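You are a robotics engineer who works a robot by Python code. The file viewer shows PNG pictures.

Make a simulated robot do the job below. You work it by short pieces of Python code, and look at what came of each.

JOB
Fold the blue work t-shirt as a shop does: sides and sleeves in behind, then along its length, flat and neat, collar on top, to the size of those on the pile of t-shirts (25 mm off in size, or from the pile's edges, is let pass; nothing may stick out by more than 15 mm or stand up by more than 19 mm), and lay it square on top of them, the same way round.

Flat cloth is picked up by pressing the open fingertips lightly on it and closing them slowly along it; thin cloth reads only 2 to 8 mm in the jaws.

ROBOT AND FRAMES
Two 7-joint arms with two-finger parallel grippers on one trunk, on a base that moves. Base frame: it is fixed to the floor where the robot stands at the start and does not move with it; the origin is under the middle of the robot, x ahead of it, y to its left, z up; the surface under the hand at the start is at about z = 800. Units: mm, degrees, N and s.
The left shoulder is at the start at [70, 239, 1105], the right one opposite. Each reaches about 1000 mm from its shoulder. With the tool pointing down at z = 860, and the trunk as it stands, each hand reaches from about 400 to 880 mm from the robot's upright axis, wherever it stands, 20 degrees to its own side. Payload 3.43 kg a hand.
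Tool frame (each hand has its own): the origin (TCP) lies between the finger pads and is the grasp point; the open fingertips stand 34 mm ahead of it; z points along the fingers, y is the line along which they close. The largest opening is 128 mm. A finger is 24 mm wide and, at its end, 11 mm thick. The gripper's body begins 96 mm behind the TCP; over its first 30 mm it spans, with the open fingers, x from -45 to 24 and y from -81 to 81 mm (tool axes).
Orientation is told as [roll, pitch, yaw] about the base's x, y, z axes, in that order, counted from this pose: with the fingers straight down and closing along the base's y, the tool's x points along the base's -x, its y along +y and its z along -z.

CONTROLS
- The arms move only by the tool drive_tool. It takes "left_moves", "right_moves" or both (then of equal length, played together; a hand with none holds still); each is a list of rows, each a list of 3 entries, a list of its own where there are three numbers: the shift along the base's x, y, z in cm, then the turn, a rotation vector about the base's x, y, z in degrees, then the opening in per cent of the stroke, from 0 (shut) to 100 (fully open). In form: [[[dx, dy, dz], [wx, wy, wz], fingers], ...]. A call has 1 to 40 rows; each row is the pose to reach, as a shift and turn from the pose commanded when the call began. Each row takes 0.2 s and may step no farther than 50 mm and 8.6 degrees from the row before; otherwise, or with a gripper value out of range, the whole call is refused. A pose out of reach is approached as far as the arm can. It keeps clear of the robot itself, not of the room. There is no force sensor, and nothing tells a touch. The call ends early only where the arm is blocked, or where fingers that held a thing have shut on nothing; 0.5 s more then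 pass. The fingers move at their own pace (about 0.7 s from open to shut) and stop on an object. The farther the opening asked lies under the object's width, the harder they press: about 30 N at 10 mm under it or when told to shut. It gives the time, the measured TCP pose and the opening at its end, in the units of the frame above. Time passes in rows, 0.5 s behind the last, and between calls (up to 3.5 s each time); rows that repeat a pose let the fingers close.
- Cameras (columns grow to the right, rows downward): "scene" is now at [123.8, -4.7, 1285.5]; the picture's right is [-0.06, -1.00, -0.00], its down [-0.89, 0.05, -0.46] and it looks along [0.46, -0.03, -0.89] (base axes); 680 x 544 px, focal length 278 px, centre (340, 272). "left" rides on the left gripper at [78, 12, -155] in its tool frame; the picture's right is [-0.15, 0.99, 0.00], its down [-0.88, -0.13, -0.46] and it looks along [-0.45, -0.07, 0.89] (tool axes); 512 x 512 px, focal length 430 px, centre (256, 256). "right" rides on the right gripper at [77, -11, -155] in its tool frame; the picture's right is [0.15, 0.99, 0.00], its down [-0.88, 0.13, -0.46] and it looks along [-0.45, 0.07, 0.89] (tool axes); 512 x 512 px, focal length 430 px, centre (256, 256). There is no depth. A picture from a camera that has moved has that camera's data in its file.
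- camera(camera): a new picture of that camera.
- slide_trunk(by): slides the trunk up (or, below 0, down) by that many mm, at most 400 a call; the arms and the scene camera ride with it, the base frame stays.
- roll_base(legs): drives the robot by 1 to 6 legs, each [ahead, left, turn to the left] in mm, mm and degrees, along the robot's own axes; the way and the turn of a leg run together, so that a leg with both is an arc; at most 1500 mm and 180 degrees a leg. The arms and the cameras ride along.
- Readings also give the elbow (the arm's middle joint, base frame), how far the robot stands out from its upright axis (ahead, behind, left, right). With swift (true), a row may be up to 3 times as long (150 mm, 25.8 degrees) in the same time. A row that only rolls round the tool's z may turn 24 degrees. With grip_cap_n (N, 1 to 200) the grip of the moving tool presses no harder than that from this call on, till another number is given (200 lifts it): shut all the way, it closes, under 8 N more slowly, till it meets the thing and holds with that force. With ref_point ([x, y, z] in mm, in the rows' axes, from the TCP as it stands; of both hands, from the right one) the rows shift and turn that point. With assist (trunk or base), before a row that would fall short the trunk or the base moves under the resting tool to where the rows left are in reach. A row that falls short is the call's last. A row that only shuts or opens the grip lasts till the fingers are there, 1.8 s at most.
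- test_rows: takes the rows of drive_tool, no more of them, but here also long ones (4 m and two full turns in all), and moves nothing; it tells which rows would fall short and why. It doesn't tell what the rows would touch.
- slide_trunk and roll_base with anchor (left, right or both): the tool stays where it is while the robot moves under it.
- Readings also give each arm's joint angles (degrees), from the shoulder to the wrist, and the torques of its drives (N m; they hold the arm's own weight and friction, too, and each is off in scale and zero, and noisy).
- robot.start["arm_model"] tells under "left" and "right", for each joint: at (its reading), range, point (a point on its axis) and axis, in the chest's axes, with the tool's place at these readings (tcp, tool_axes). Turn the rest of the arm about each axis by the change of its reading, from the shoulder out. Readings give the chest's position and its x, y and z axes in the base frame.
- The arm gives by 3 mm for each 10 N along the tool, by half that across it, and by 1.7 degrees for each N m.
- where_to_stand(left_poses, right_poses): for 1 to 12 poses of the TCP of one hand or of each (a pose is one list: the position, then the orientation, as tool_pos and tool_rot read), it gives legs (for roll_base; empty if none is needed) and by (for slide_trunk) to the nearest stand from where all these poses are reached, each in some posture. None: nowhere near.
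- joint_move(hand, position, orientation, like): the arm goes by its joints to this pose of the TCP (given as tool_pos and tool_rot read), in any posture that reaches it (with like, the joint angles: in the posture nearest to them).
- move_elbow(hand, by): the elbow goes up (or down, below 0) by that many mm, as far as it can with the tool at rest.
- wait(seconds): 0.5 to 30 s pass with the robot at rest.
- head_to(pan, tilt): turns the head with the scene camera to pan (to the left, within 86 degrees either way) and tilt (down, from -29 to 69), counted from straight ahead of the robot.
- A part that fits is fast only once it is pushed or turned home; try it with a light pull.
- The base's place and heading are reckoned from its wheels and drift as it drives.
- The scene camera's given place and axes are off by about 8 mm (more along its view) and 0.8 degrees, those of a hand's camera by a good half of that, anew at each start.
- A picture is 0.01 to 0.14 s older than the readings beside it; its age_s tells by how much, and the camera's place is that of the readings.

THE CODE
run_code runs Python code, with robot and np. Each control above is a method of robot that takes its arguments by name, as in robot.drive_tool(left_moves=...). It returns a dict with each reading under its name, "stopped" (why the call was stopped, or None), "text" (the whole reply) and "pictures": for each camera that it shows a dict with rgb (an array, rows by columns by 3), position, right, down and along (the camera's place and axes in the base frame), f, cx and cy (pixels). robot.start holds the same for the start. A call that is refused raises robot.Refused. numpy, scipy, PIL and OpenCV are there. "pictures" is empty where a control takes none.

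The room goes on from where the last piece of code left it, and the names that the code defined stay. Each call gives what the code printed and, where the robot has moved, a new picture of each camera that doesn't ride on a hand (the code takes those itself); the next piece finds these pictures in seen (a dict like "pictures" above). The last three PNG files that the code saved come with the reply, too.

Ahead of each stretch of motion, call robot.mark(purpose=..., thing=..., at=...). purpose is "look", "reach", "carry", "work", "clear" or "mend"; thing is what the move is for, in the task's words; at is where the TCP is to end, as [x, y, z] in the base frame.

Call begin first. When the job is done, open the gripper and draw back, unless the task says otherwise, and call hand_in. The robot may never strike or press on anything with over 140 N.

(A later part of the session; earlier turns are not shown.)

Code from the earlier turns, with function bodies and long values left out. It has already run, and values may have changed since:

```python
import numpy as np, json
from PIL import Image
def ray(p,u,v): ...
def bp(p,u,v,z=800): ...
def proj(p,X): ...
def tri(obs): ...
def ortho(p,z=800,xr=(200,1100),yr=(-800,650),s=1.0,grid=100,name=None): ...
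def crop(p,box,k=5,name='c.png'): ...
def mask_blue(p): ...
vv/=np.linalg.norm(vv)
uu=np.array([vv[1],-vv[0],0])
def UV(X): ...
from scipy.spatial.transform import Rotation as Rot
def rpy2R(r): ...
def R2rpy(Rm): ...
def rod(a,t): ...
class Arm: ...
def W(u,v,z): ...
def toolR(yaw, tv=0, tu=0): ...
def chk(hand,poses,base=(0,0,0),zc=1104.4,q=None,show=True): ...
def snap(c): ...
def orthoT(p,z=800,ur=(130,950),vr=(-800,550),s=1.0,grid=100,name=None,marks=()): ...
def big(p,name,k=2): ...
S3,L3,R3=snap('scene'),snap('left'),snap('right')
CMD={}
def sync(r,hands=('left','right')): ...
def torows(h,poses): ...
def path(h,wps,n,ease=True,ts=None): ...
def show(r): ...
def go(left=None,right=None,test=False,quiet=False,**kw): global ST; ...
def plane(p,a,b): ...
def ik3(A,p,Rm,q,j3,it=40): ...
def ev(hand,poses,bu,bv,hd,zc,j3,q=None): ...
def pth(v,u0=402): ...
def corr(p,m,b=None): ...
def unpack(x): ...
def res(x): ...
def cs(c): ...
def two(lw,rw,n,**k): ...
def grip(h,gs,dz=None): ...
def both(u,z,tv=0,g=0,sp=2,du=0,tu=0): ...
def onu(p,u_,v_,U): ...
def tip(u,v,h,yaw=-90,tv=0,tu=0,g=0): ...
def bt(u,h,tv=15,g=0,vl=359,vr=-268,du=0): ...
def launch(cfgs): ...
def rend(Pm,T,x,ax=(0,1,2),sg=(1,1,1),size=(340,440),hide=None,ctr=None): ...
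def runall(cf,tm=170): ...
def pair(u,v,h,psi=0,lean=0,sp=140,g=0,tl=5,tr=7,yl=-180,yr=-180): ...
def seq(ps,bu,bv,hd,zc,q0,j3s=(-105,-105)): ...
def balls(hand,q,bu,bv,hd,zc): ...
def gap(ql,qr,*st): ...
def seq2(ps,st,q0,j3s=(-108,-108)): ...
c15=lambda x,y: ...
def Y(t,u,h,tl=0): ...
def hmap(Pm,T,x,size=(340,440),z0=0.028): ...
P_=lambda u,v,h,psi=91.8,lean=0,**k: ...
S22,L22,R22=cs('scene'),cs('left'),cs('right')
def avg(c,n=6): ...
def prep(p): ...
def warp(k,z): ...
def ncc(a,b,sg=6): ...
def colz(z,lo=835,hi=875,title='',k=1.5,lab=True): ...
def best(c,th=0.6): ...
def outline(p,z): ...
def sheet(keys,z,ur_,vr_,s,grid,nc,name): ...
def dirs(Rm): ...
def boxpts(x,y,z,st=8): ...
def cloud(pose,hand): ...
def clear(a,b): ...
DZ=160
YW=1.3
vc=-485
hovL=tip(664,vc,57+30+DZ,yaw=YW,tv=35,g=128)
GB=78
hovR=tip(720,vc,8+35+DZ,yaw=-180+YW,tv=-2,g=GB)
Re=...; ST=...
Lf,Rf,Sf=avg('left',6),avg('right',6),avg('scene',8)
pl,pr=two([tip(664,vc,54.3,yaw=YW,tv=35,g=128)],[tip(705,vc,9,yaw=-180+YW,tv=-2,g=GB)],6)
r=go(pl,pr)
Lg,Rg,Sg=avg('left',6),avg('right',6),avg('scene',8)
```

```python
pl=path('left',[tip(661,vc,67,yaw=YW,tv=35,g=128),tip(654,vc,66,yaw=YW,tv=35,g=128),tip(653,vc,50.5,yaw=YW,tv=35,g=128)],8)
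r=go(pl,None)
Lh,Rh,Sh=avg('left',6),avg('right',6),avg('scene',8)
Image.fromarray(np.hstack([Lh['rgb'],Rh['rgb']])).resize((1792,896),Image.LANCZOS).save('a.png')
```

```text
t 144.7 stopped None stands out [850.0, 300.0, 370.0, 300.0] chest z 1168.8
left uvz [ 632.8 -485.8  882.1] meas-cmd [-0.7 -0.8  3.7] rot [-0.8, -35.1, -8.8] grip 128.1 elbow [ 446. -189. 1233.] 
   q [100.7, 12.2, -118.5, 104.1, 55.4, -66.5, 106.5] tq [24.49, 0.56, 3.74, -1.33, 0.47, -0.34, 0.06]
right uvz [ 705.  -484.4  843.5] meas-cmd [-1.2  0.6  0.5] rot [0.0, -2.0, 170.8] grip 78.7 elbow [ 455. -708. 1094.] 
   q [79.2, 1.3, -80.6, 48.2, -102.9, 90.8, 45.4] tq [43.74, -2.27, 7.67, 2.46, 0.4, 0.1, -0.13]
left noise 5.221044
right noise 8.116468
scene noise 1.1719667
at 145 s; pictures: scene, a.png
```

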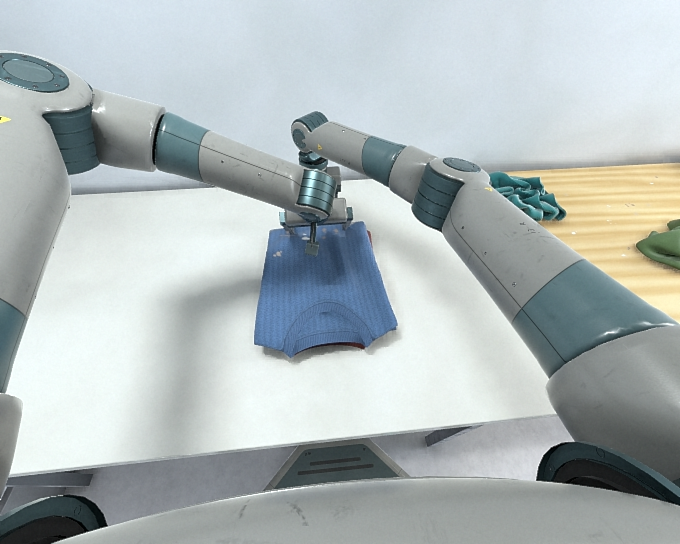

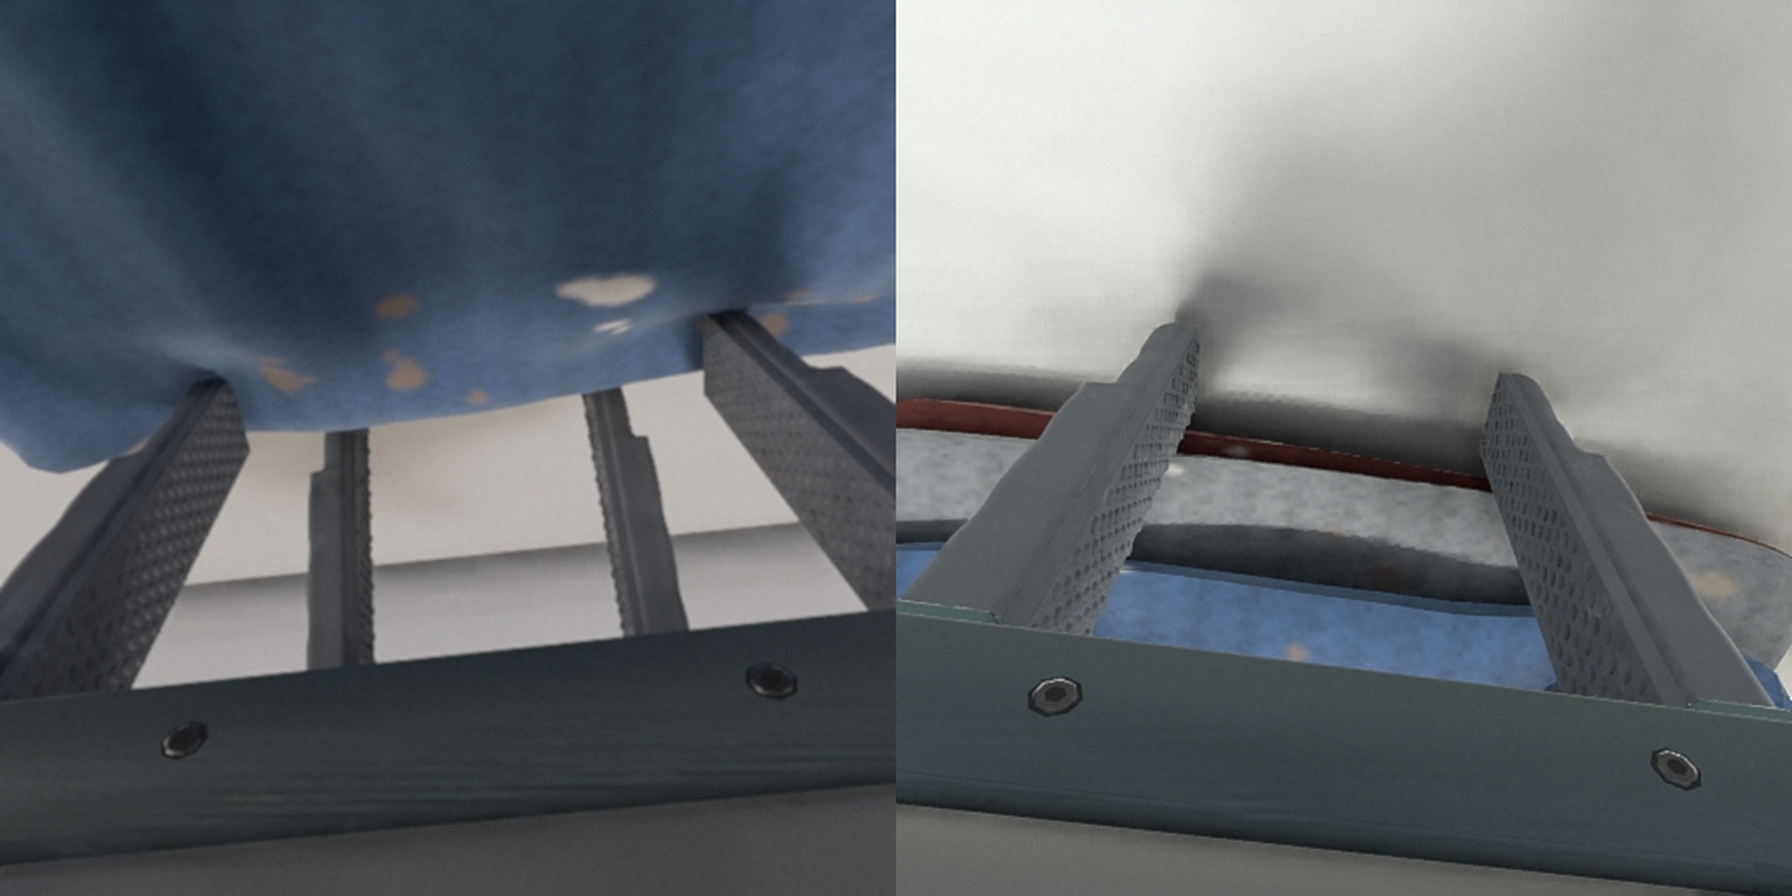

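```python
pl=path('left',[tip(653,vc,49,yaw=YW,tv=35,tu=-1.4,g=128)],3)
r=go(pl,None)
def dro(h,r):
    d=Rot.from_matrix(rpy2R(r[h+'_tool_rot'])@CMD[h][1].T).as_rotvec(degrees=True); return np.round([d@uu,d@vv,d[2]],2)
print(dro('left',r))
Lh,Rh,Sh=avg('left',6),avg('right',6),avg('scene',8)
Image.fromarray(np.hstack([Lh['rgb'],Rh['rgb']])).resize((1792,896),Image.LANCZOS).save('a.png')
```

```text
t 145.5 stopped None stands out [850.0, 300.0, 380.0, 300.0] chest z 1168.8
left uvz [ 632.4 -485.3  881.7] meas-cmd [-1.1 -1.   4.9] rot [-1.8, -35.3, -8.2] grip 128.1 elbow [ 446. -186. 1231.] 
   q [100.4, 12.7, -118.3, 104.5, 54.6, -66.2, 107.0] tq [23.43, 1.25, 2.41, -1.16, 0.68, 0.0, 0.32]
right uvz [ 705.  -484.4  843.5] meas-cmd [-1.2  0.6  0.5] rot [0.0, -2.0, 170.9] grip 78.7 elbow [ 455. -707. 1094.] 
   q [79.2, 1.2, -80.6, 48.1, -102.9, 90.7, 45.3] tq [44.65, -2.21, 8.42, 2.94, 0.45, 0.27, -0.11]
[ 0.68 -0.33  0.3 ]
left noise 3.4712608
right noise 6.7480493
scene noise 1.172982
at 146 s; pictures: scene, a.png
```

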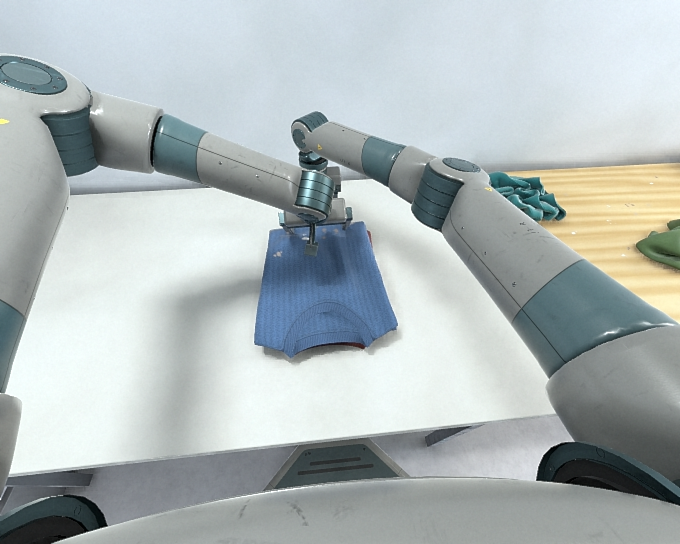

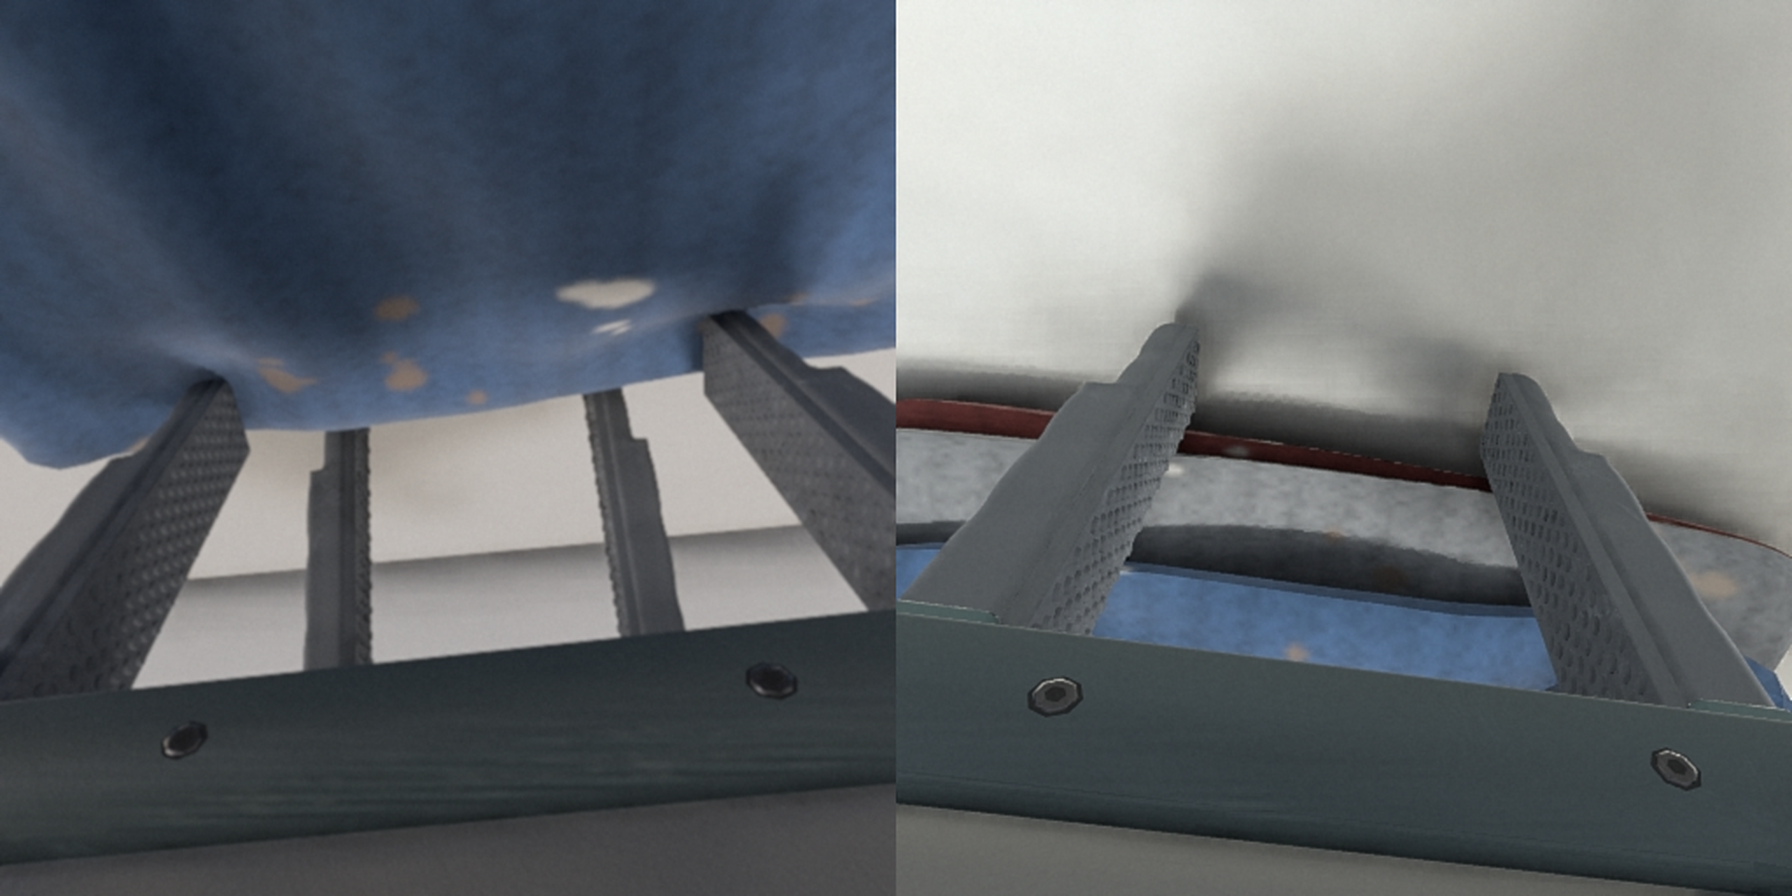

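```python
pl,pr=two([tip(653,vc,50,yaw=YW,tv=35,tu=-1.0,g=128)],[tip(692,vc,9,yaw=-180+YW,tv=-2,g=GB)],7)
r=go(pl,pr); print(dro('left',r),dro('right',r))
Li,Ri,Si=avg('left',6),avg('right',6),avg('scene',8)
Image.fromarray(np.vstack([np.hstack([Lh['rgb'],Rh['rgb']]),np.hstack([Li['rgb'],Ri['rgb']])])).resize((1536,1536),Image.LANCZOS).save('a.png')
Image.fromarray(np.vstack([np.array(orthoT(p,z=z,ur=(630,720),vr=(-640,-330),s=4,grid=10)) for p,z in((Rh,826),(Ri,826),(Rh,848),(Ri,848))])).save('b.png')
Image.fromarray(np.hstack([np.array(orthoT(p,z=852,ur=(270,710),vr=(-680,-300),s=2,grid=50)) for p in (Sh,Si)])).save('c.png')
```

```text
t 147.2 stopped None stands out [840.0, 300.0, 380.0, 310.0] chest z 1168.7
left uvz [ 631.1 -484.9  880.7] meas-cmd [-2.4 -0.4  2.9] rot [-1.6, -35.0, -8.2] grip 128.1 elbow [ 446. -186. 1231.] 
   q [100.4, 12.6, -118.3, 104.6, 55.0, -66.4, 107.1] tq [25.71, 1.33, 3.07, -1.99, 0.04, -0.15, 0.16]
right uvz [ 694.5 -485.4  843.5] meas-cmd [ 1.3 -0.4  0.5] rot [0.0, -1.6, 170.3] grip 78.7 elbow [ 455. -723. 1090.] 
   q [78.8, 3.2, -80.7, 53.3, -103.1, 91.0, 49.0] tq [40.51, -4.09, 8.18, 5.37, 1.39, 1.02, -0.24]
[ 0.44 -0.03  0.41] [-0.04 -0.4  -0.41]
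left noise 3.3589365
right noise 4.1682057
scene noise 1.1732686
at 150 s; pictures: scene, a.png, b.png, c.png
```

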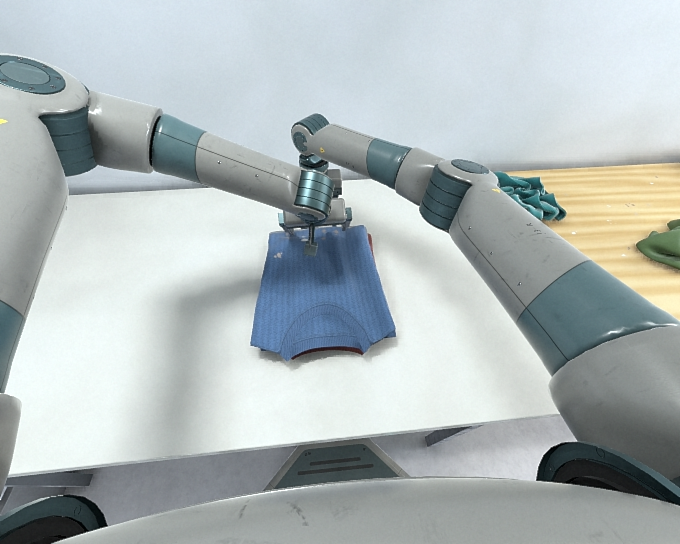

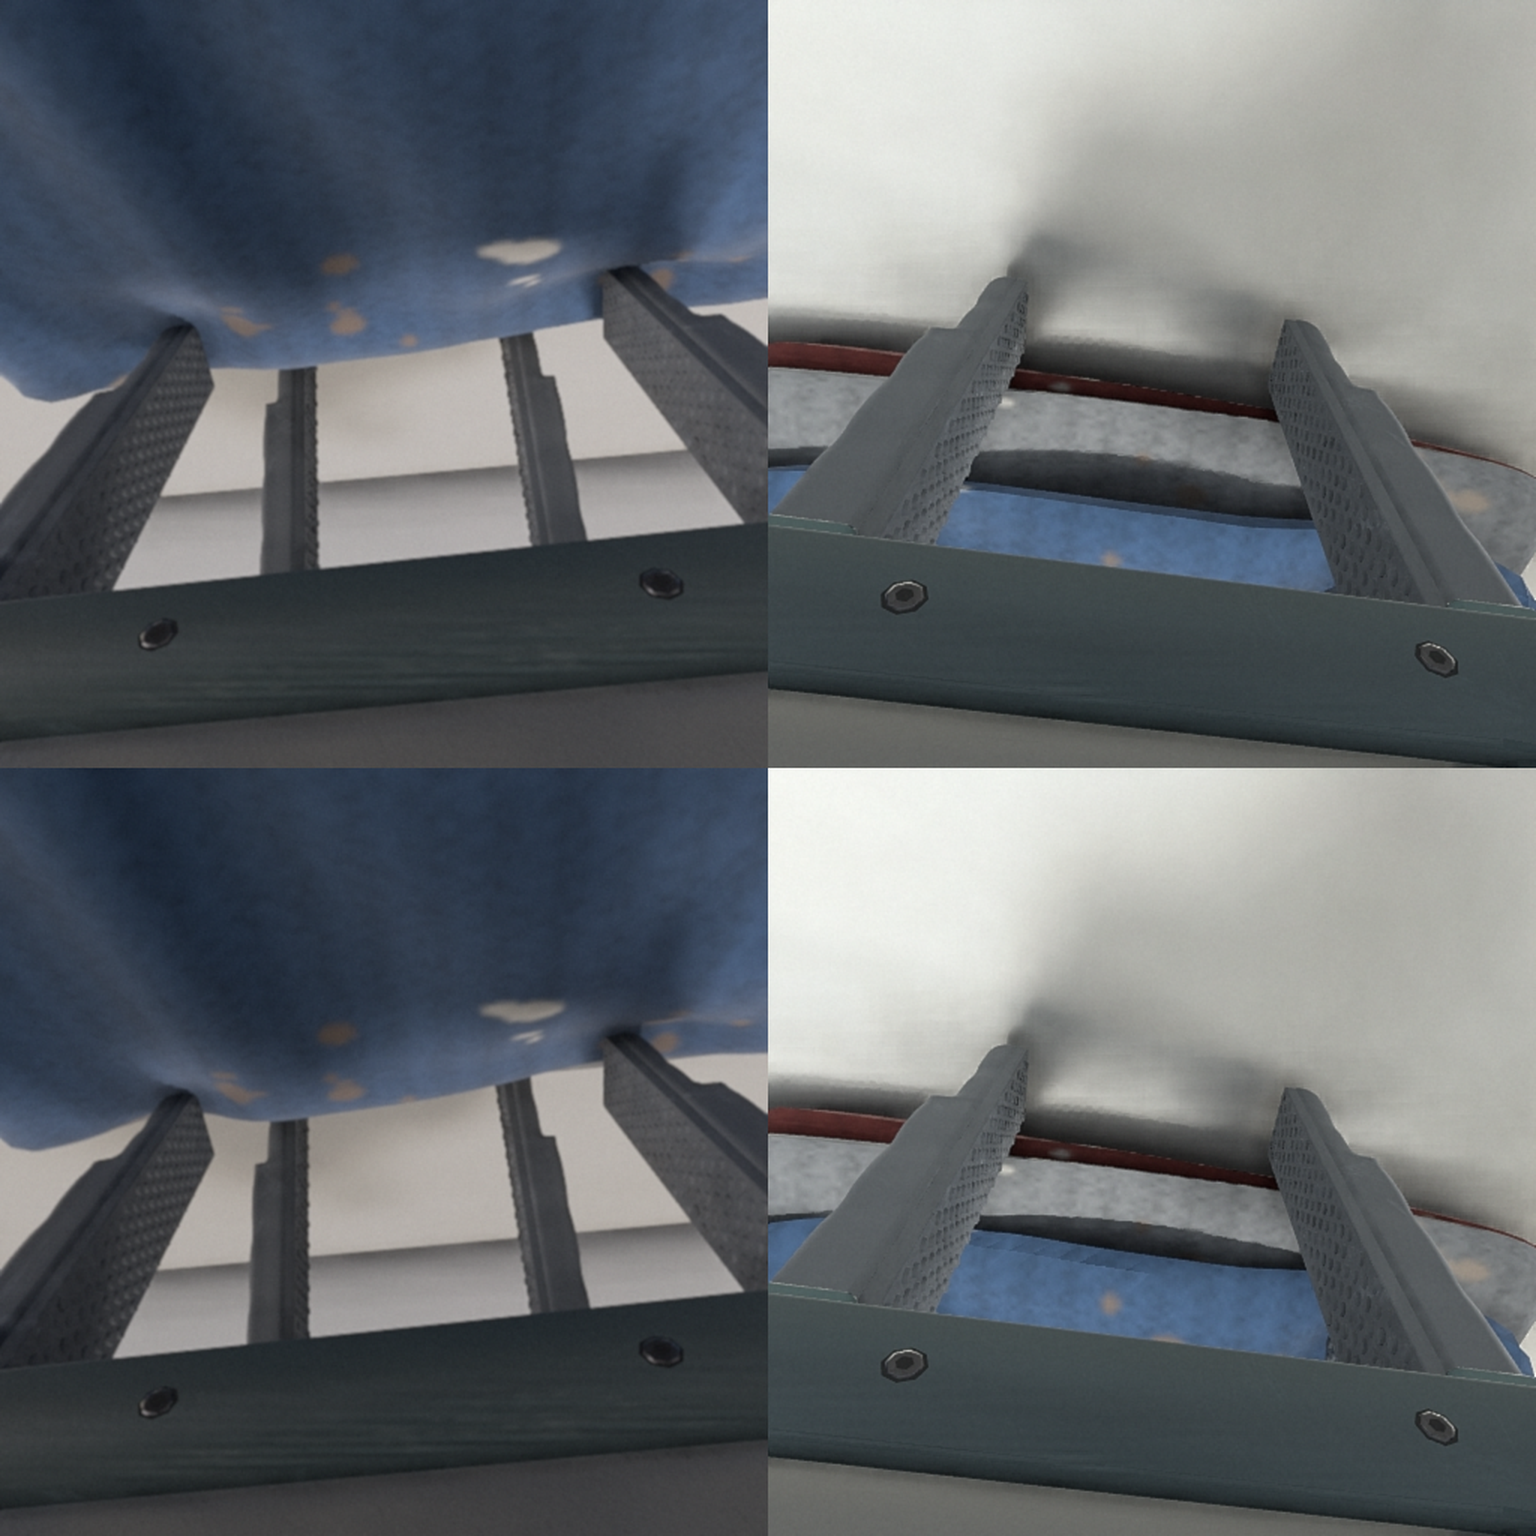

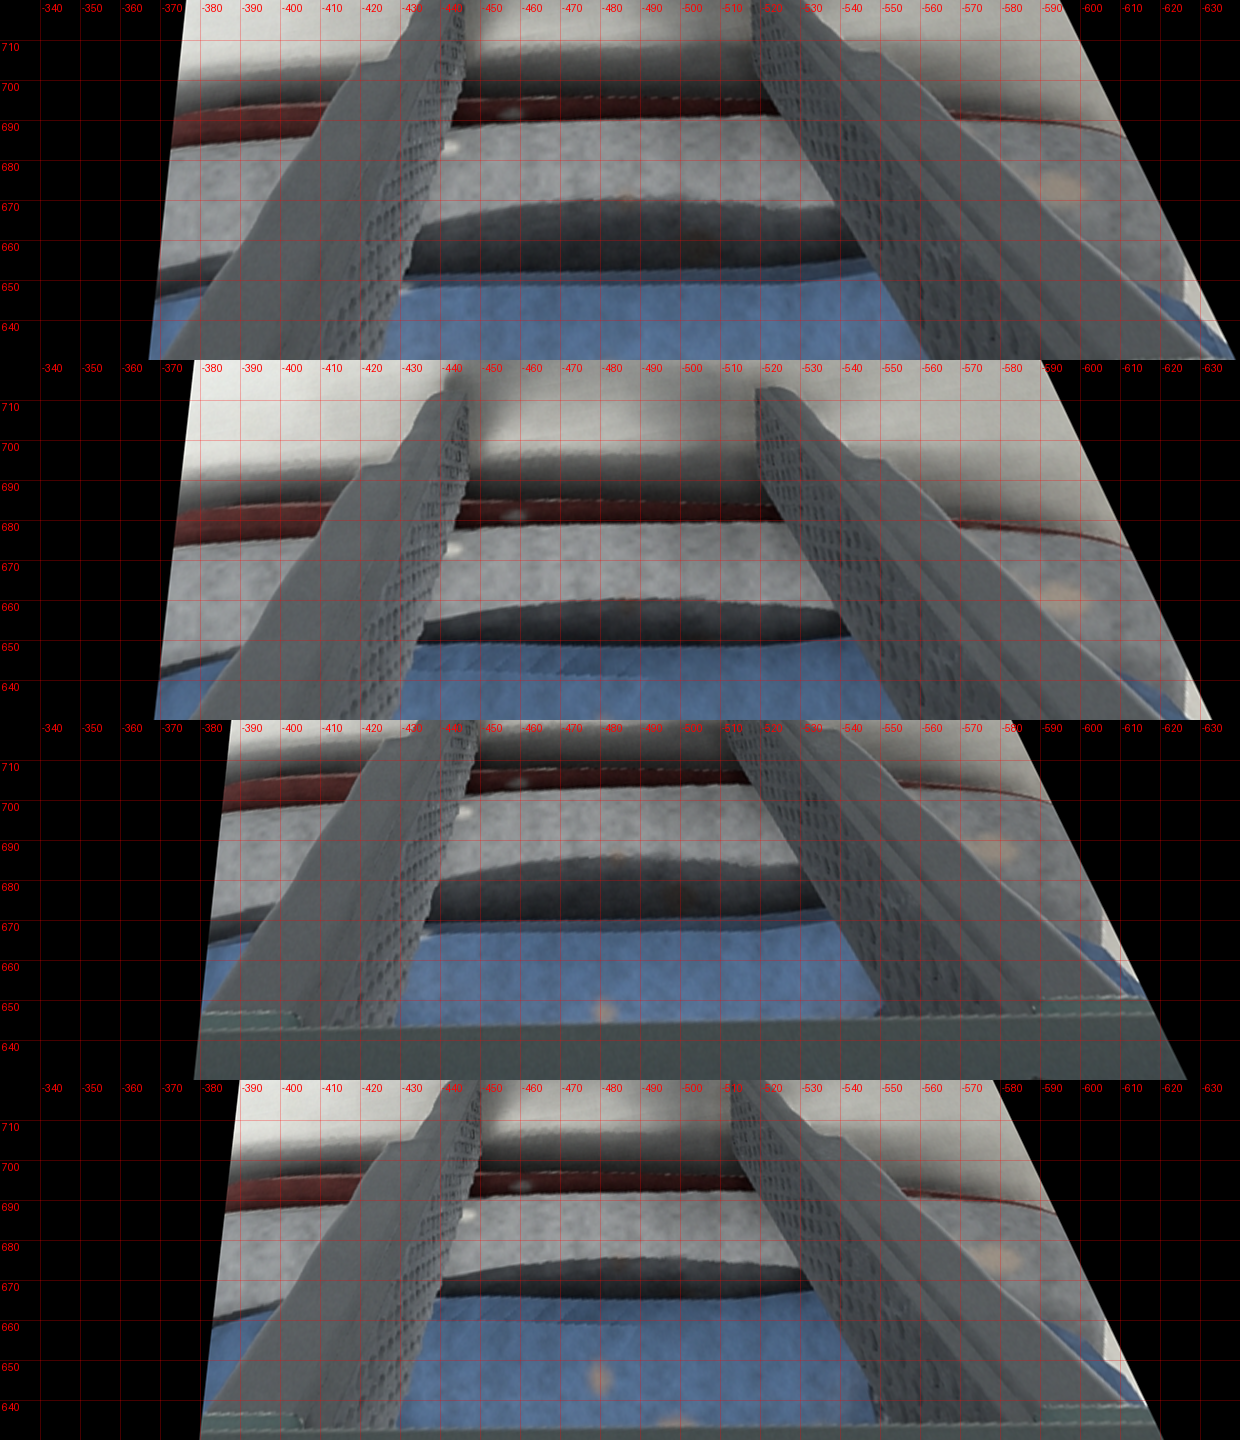

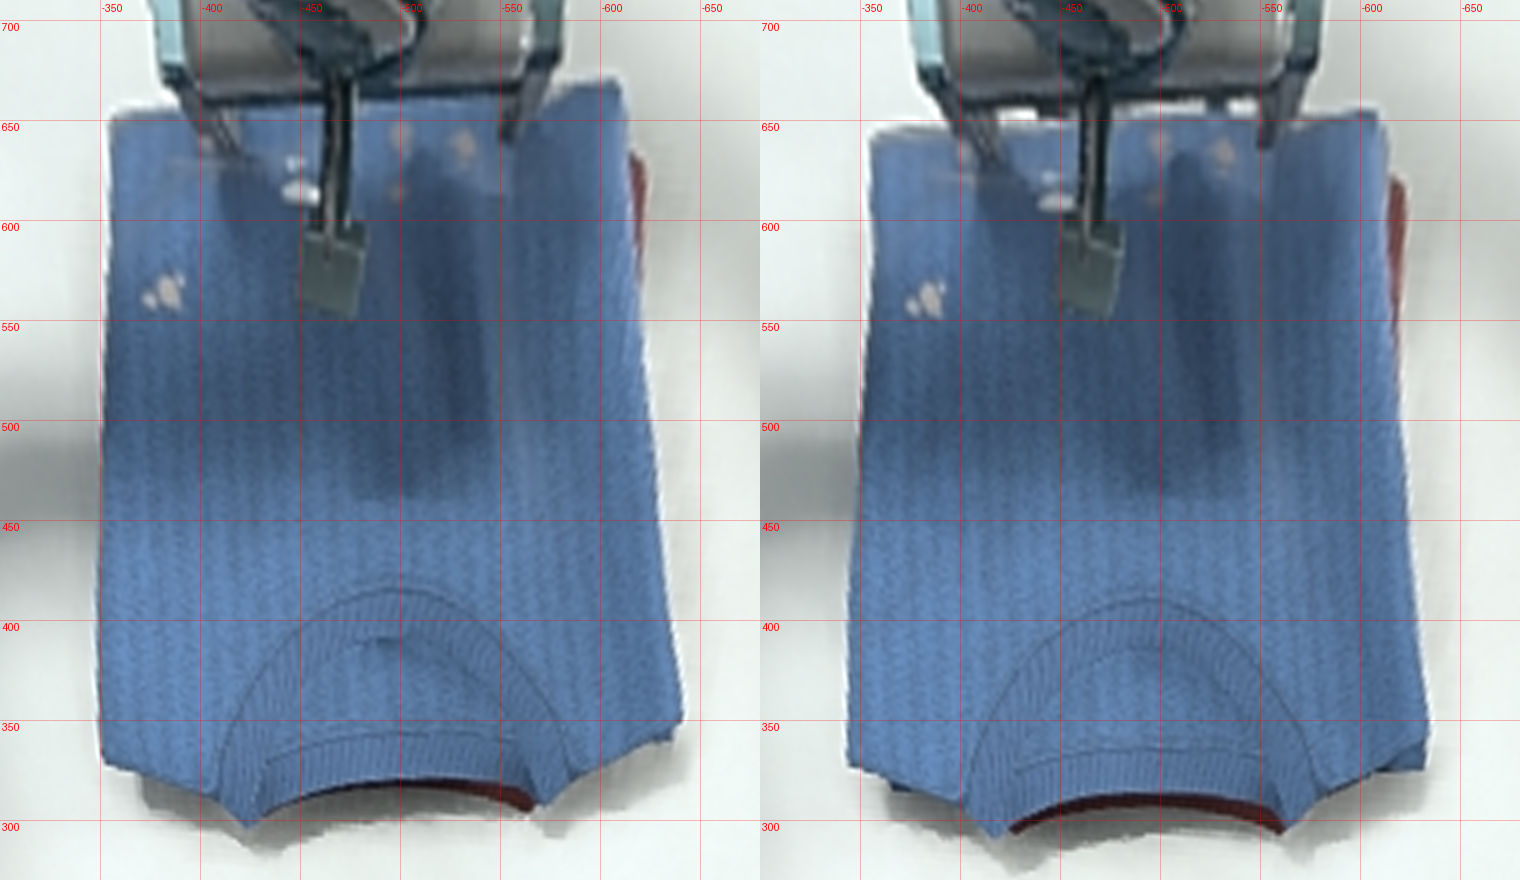

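```python
pl,pr=two([tip(653,vc,66,yaw=YW,tv=35,g=128),tip(630,vc,110,yaw=YW,tv=30,g=128)],[tip(700,vc,12,yaw=-180+YW,tv=-2,g=GB),tip(712,vc,60,yaw=-180+YW,tv=-2,g=GB)],7,ts=[0,.3,1])
robot.mark(purpose="clear",thing="blue work t-shirt and pile of t-shirts",at=[float(x) for x in pl[-1][0]])
r=go(pl,pr)
Lj,Rj,Sj=avg('left',6),avg('right',6),avg('scene',10)
Image.fromarray(np.hstack([Lj['rgb'],Rj['rgb']])).resize((1792,896),Image.LANCZOS).save('a.png')
Image.fromarray(np.vstack([np.array(orthoT(p,z=z,ur=(620,710),vr=(-640,-330),s=4,grid=10)) for p,z in((Rj,826),(Rj,848))])).save('b.png')
crop(Sj,(235,215,415,380),7,'c.png')
```

```text
t 151.8 stopped None stands out [860.0, 300.0, 380.0, 300.0] chest z 1166.9
left uvz [ 612.3 -485.6  939.7] meas-cmd [-0.7 -0.6  0.3] rot [-0.7, -29.9, -9.1] grip 128.1 elbow [ 435. -178. 1277.] 
   q [106.8, 13.9, -114.6, 106.4, 68.2, -67.8, 100.4] tq [29.79, 1.68, 4.74, -3.06, -0.1, -0.45, 0.28]
right uvz [ 712.2 -484.5  894. ] meas-cmd [-1.   0.5  0. ] rot [0.0, -2.1, 170.7] grip 78.7 elbow [ 458. -705. 1123.] 
   q [83.3, 0.8, -79.4, 47.3, -100.8, 94.4, 44.9] tq [47.5, -1.23, 8.15, 1.51, 0.04, 0.0, -0.15]
left noise 3.6684902
right noise 7.5911746
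scene noise 1.198713
at 152 s; pictures: scene, a.png, b.png, c.png
```

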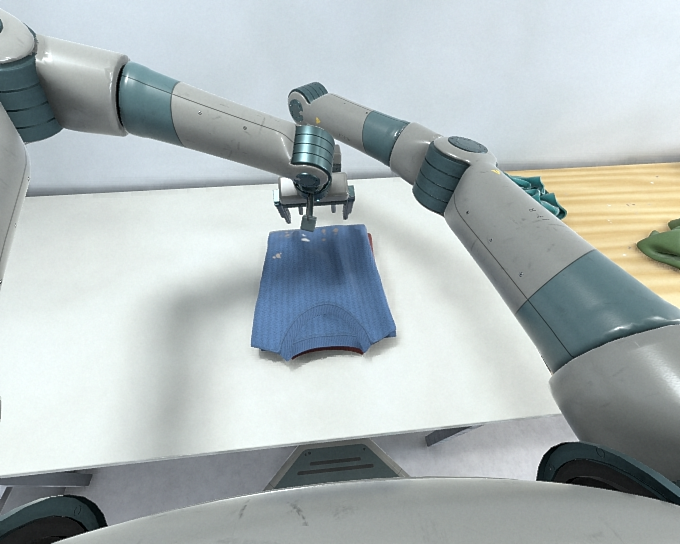

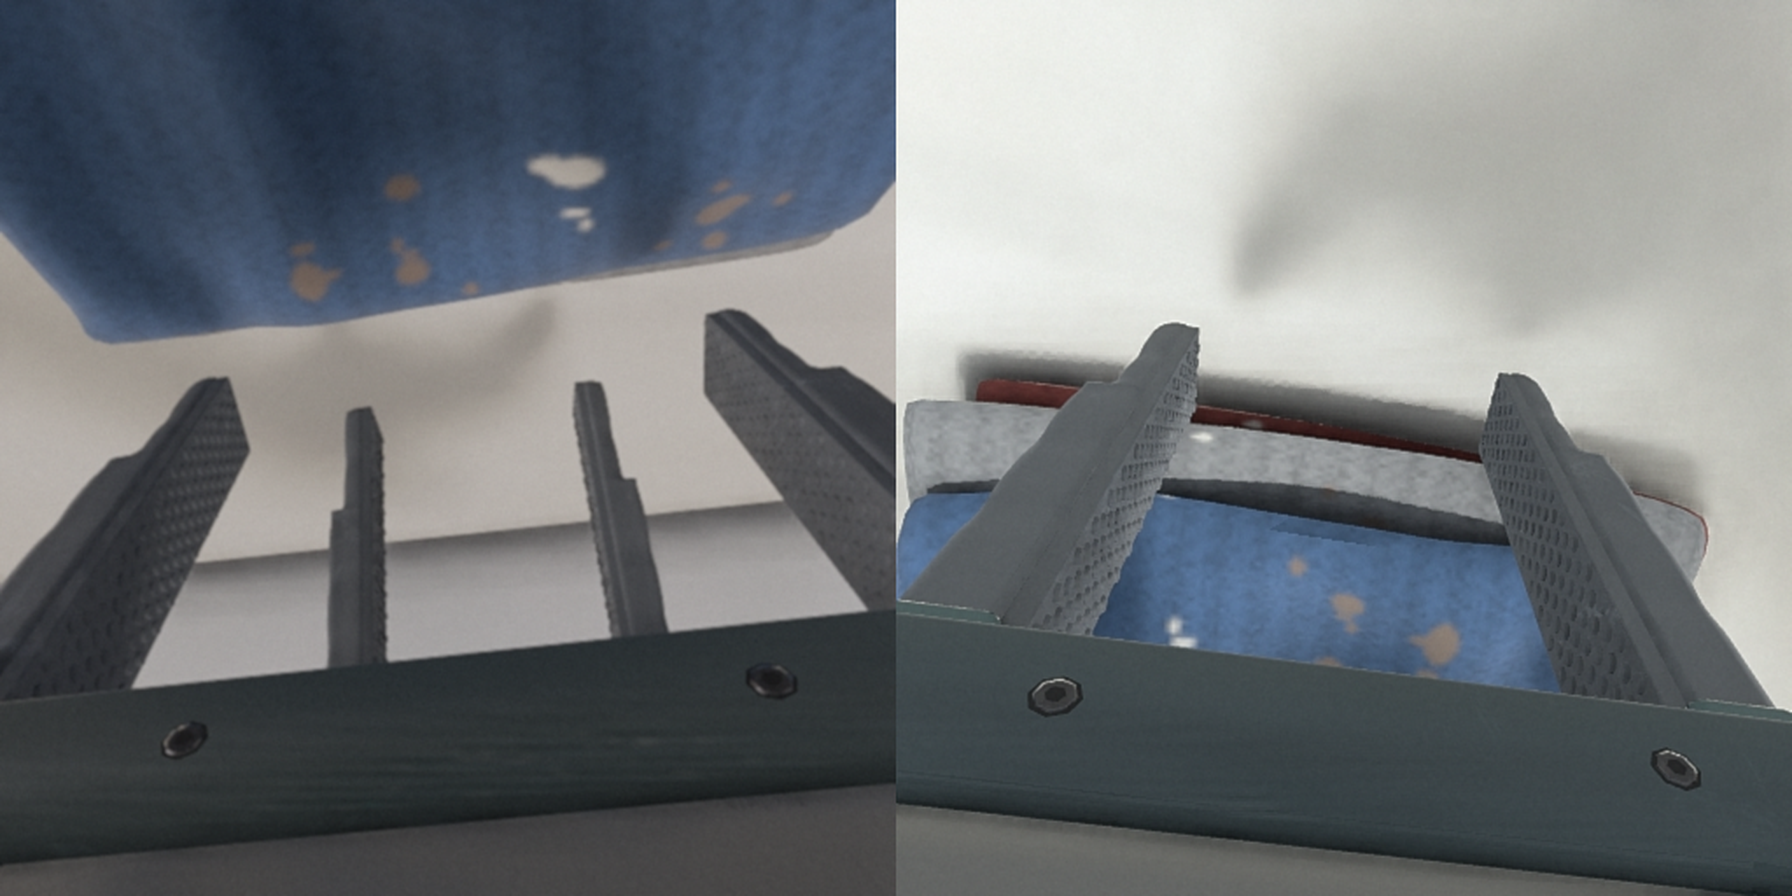

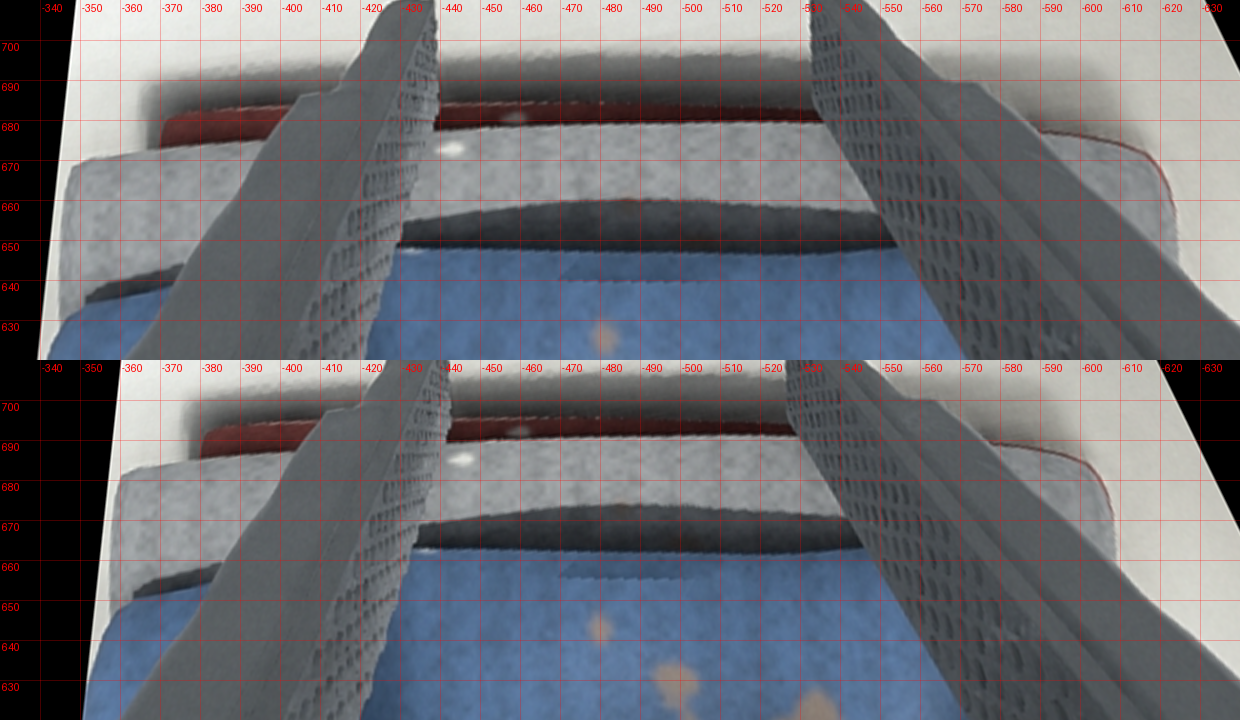

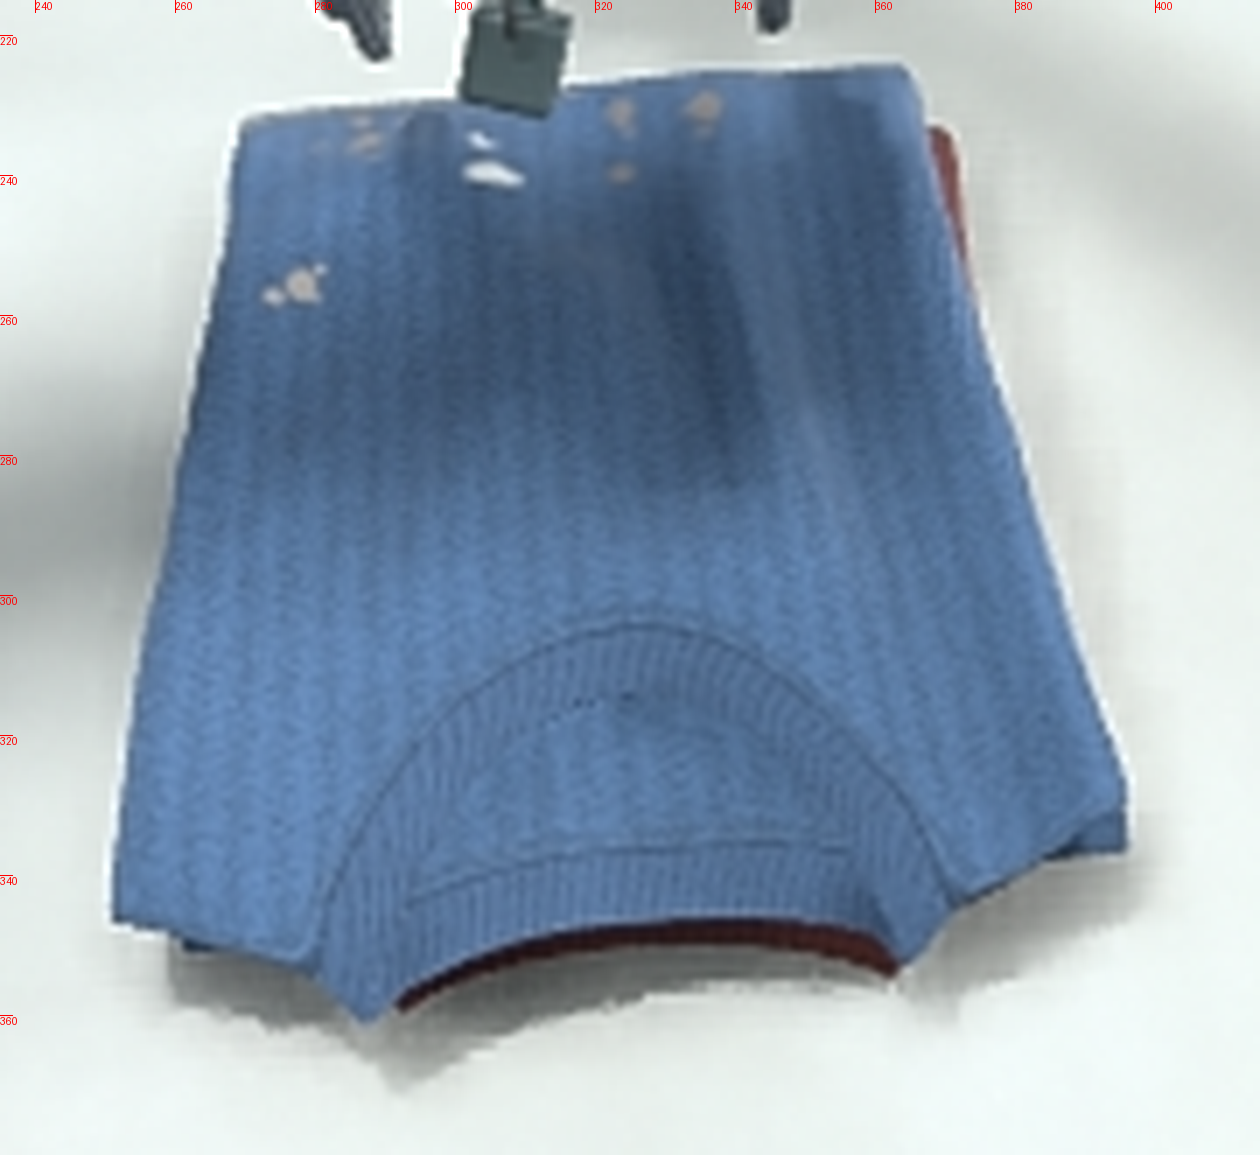

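```python
def rpy(Rm):
    R0=rpy2R([0,0,0]); return Rot.from_matrix(Rm@R0.T).as_euler('xyz',degrees=True)
def pose6(p): return [float(x) for x in p[0]]+[float(x) for x in rpy(p[1])]
print(pose6(CMD['left']),ST['left_tool_pos'],ST['left_tool_rot'])
for th in (30,40,45,50,55):
    Lp=[pose6(tip(u,-400,h,yaw=-90,tv=-th)) for u,h in((650,46),(680,55))]; Rp=[pose6(tip(u,-570,h,yaw=-90,tv=-th)) for u,h in((650,46),(680,55))]
    try:
        q=robot.where_to_stand(left_poses=Lp,right_poses=Rp); print(th,q['text'])
    except Exception as e: print(th,e)
big(S22,'a.png'); big(Sj,'b.png'); big(S3,'c.png')
```

```text
[513.3944010205627, -589.4236074341931, 939.444863728671, -0.7504480369394154, -29.99148595012398, -9.092031371668842] [512.6, -589.9, 939.7] [-0.7, -29.9, -9.1]
30 legs: [[225.0, 75.0, 0.0]]
by: 0.0
40 legs: [[225.0, 75.0, 0.0]]
by: 0.0
45 legs: [[225.0, 75.0, 0.0]]
by: 100.0
50 legs: [[225.0, 0.0, 0.0]]
by: -100.0
55 legs: [[225.0, 0.0, 0.0]]
by: -100.0
at 152 s; pictures: scene, a.png, b.png, c.png
```

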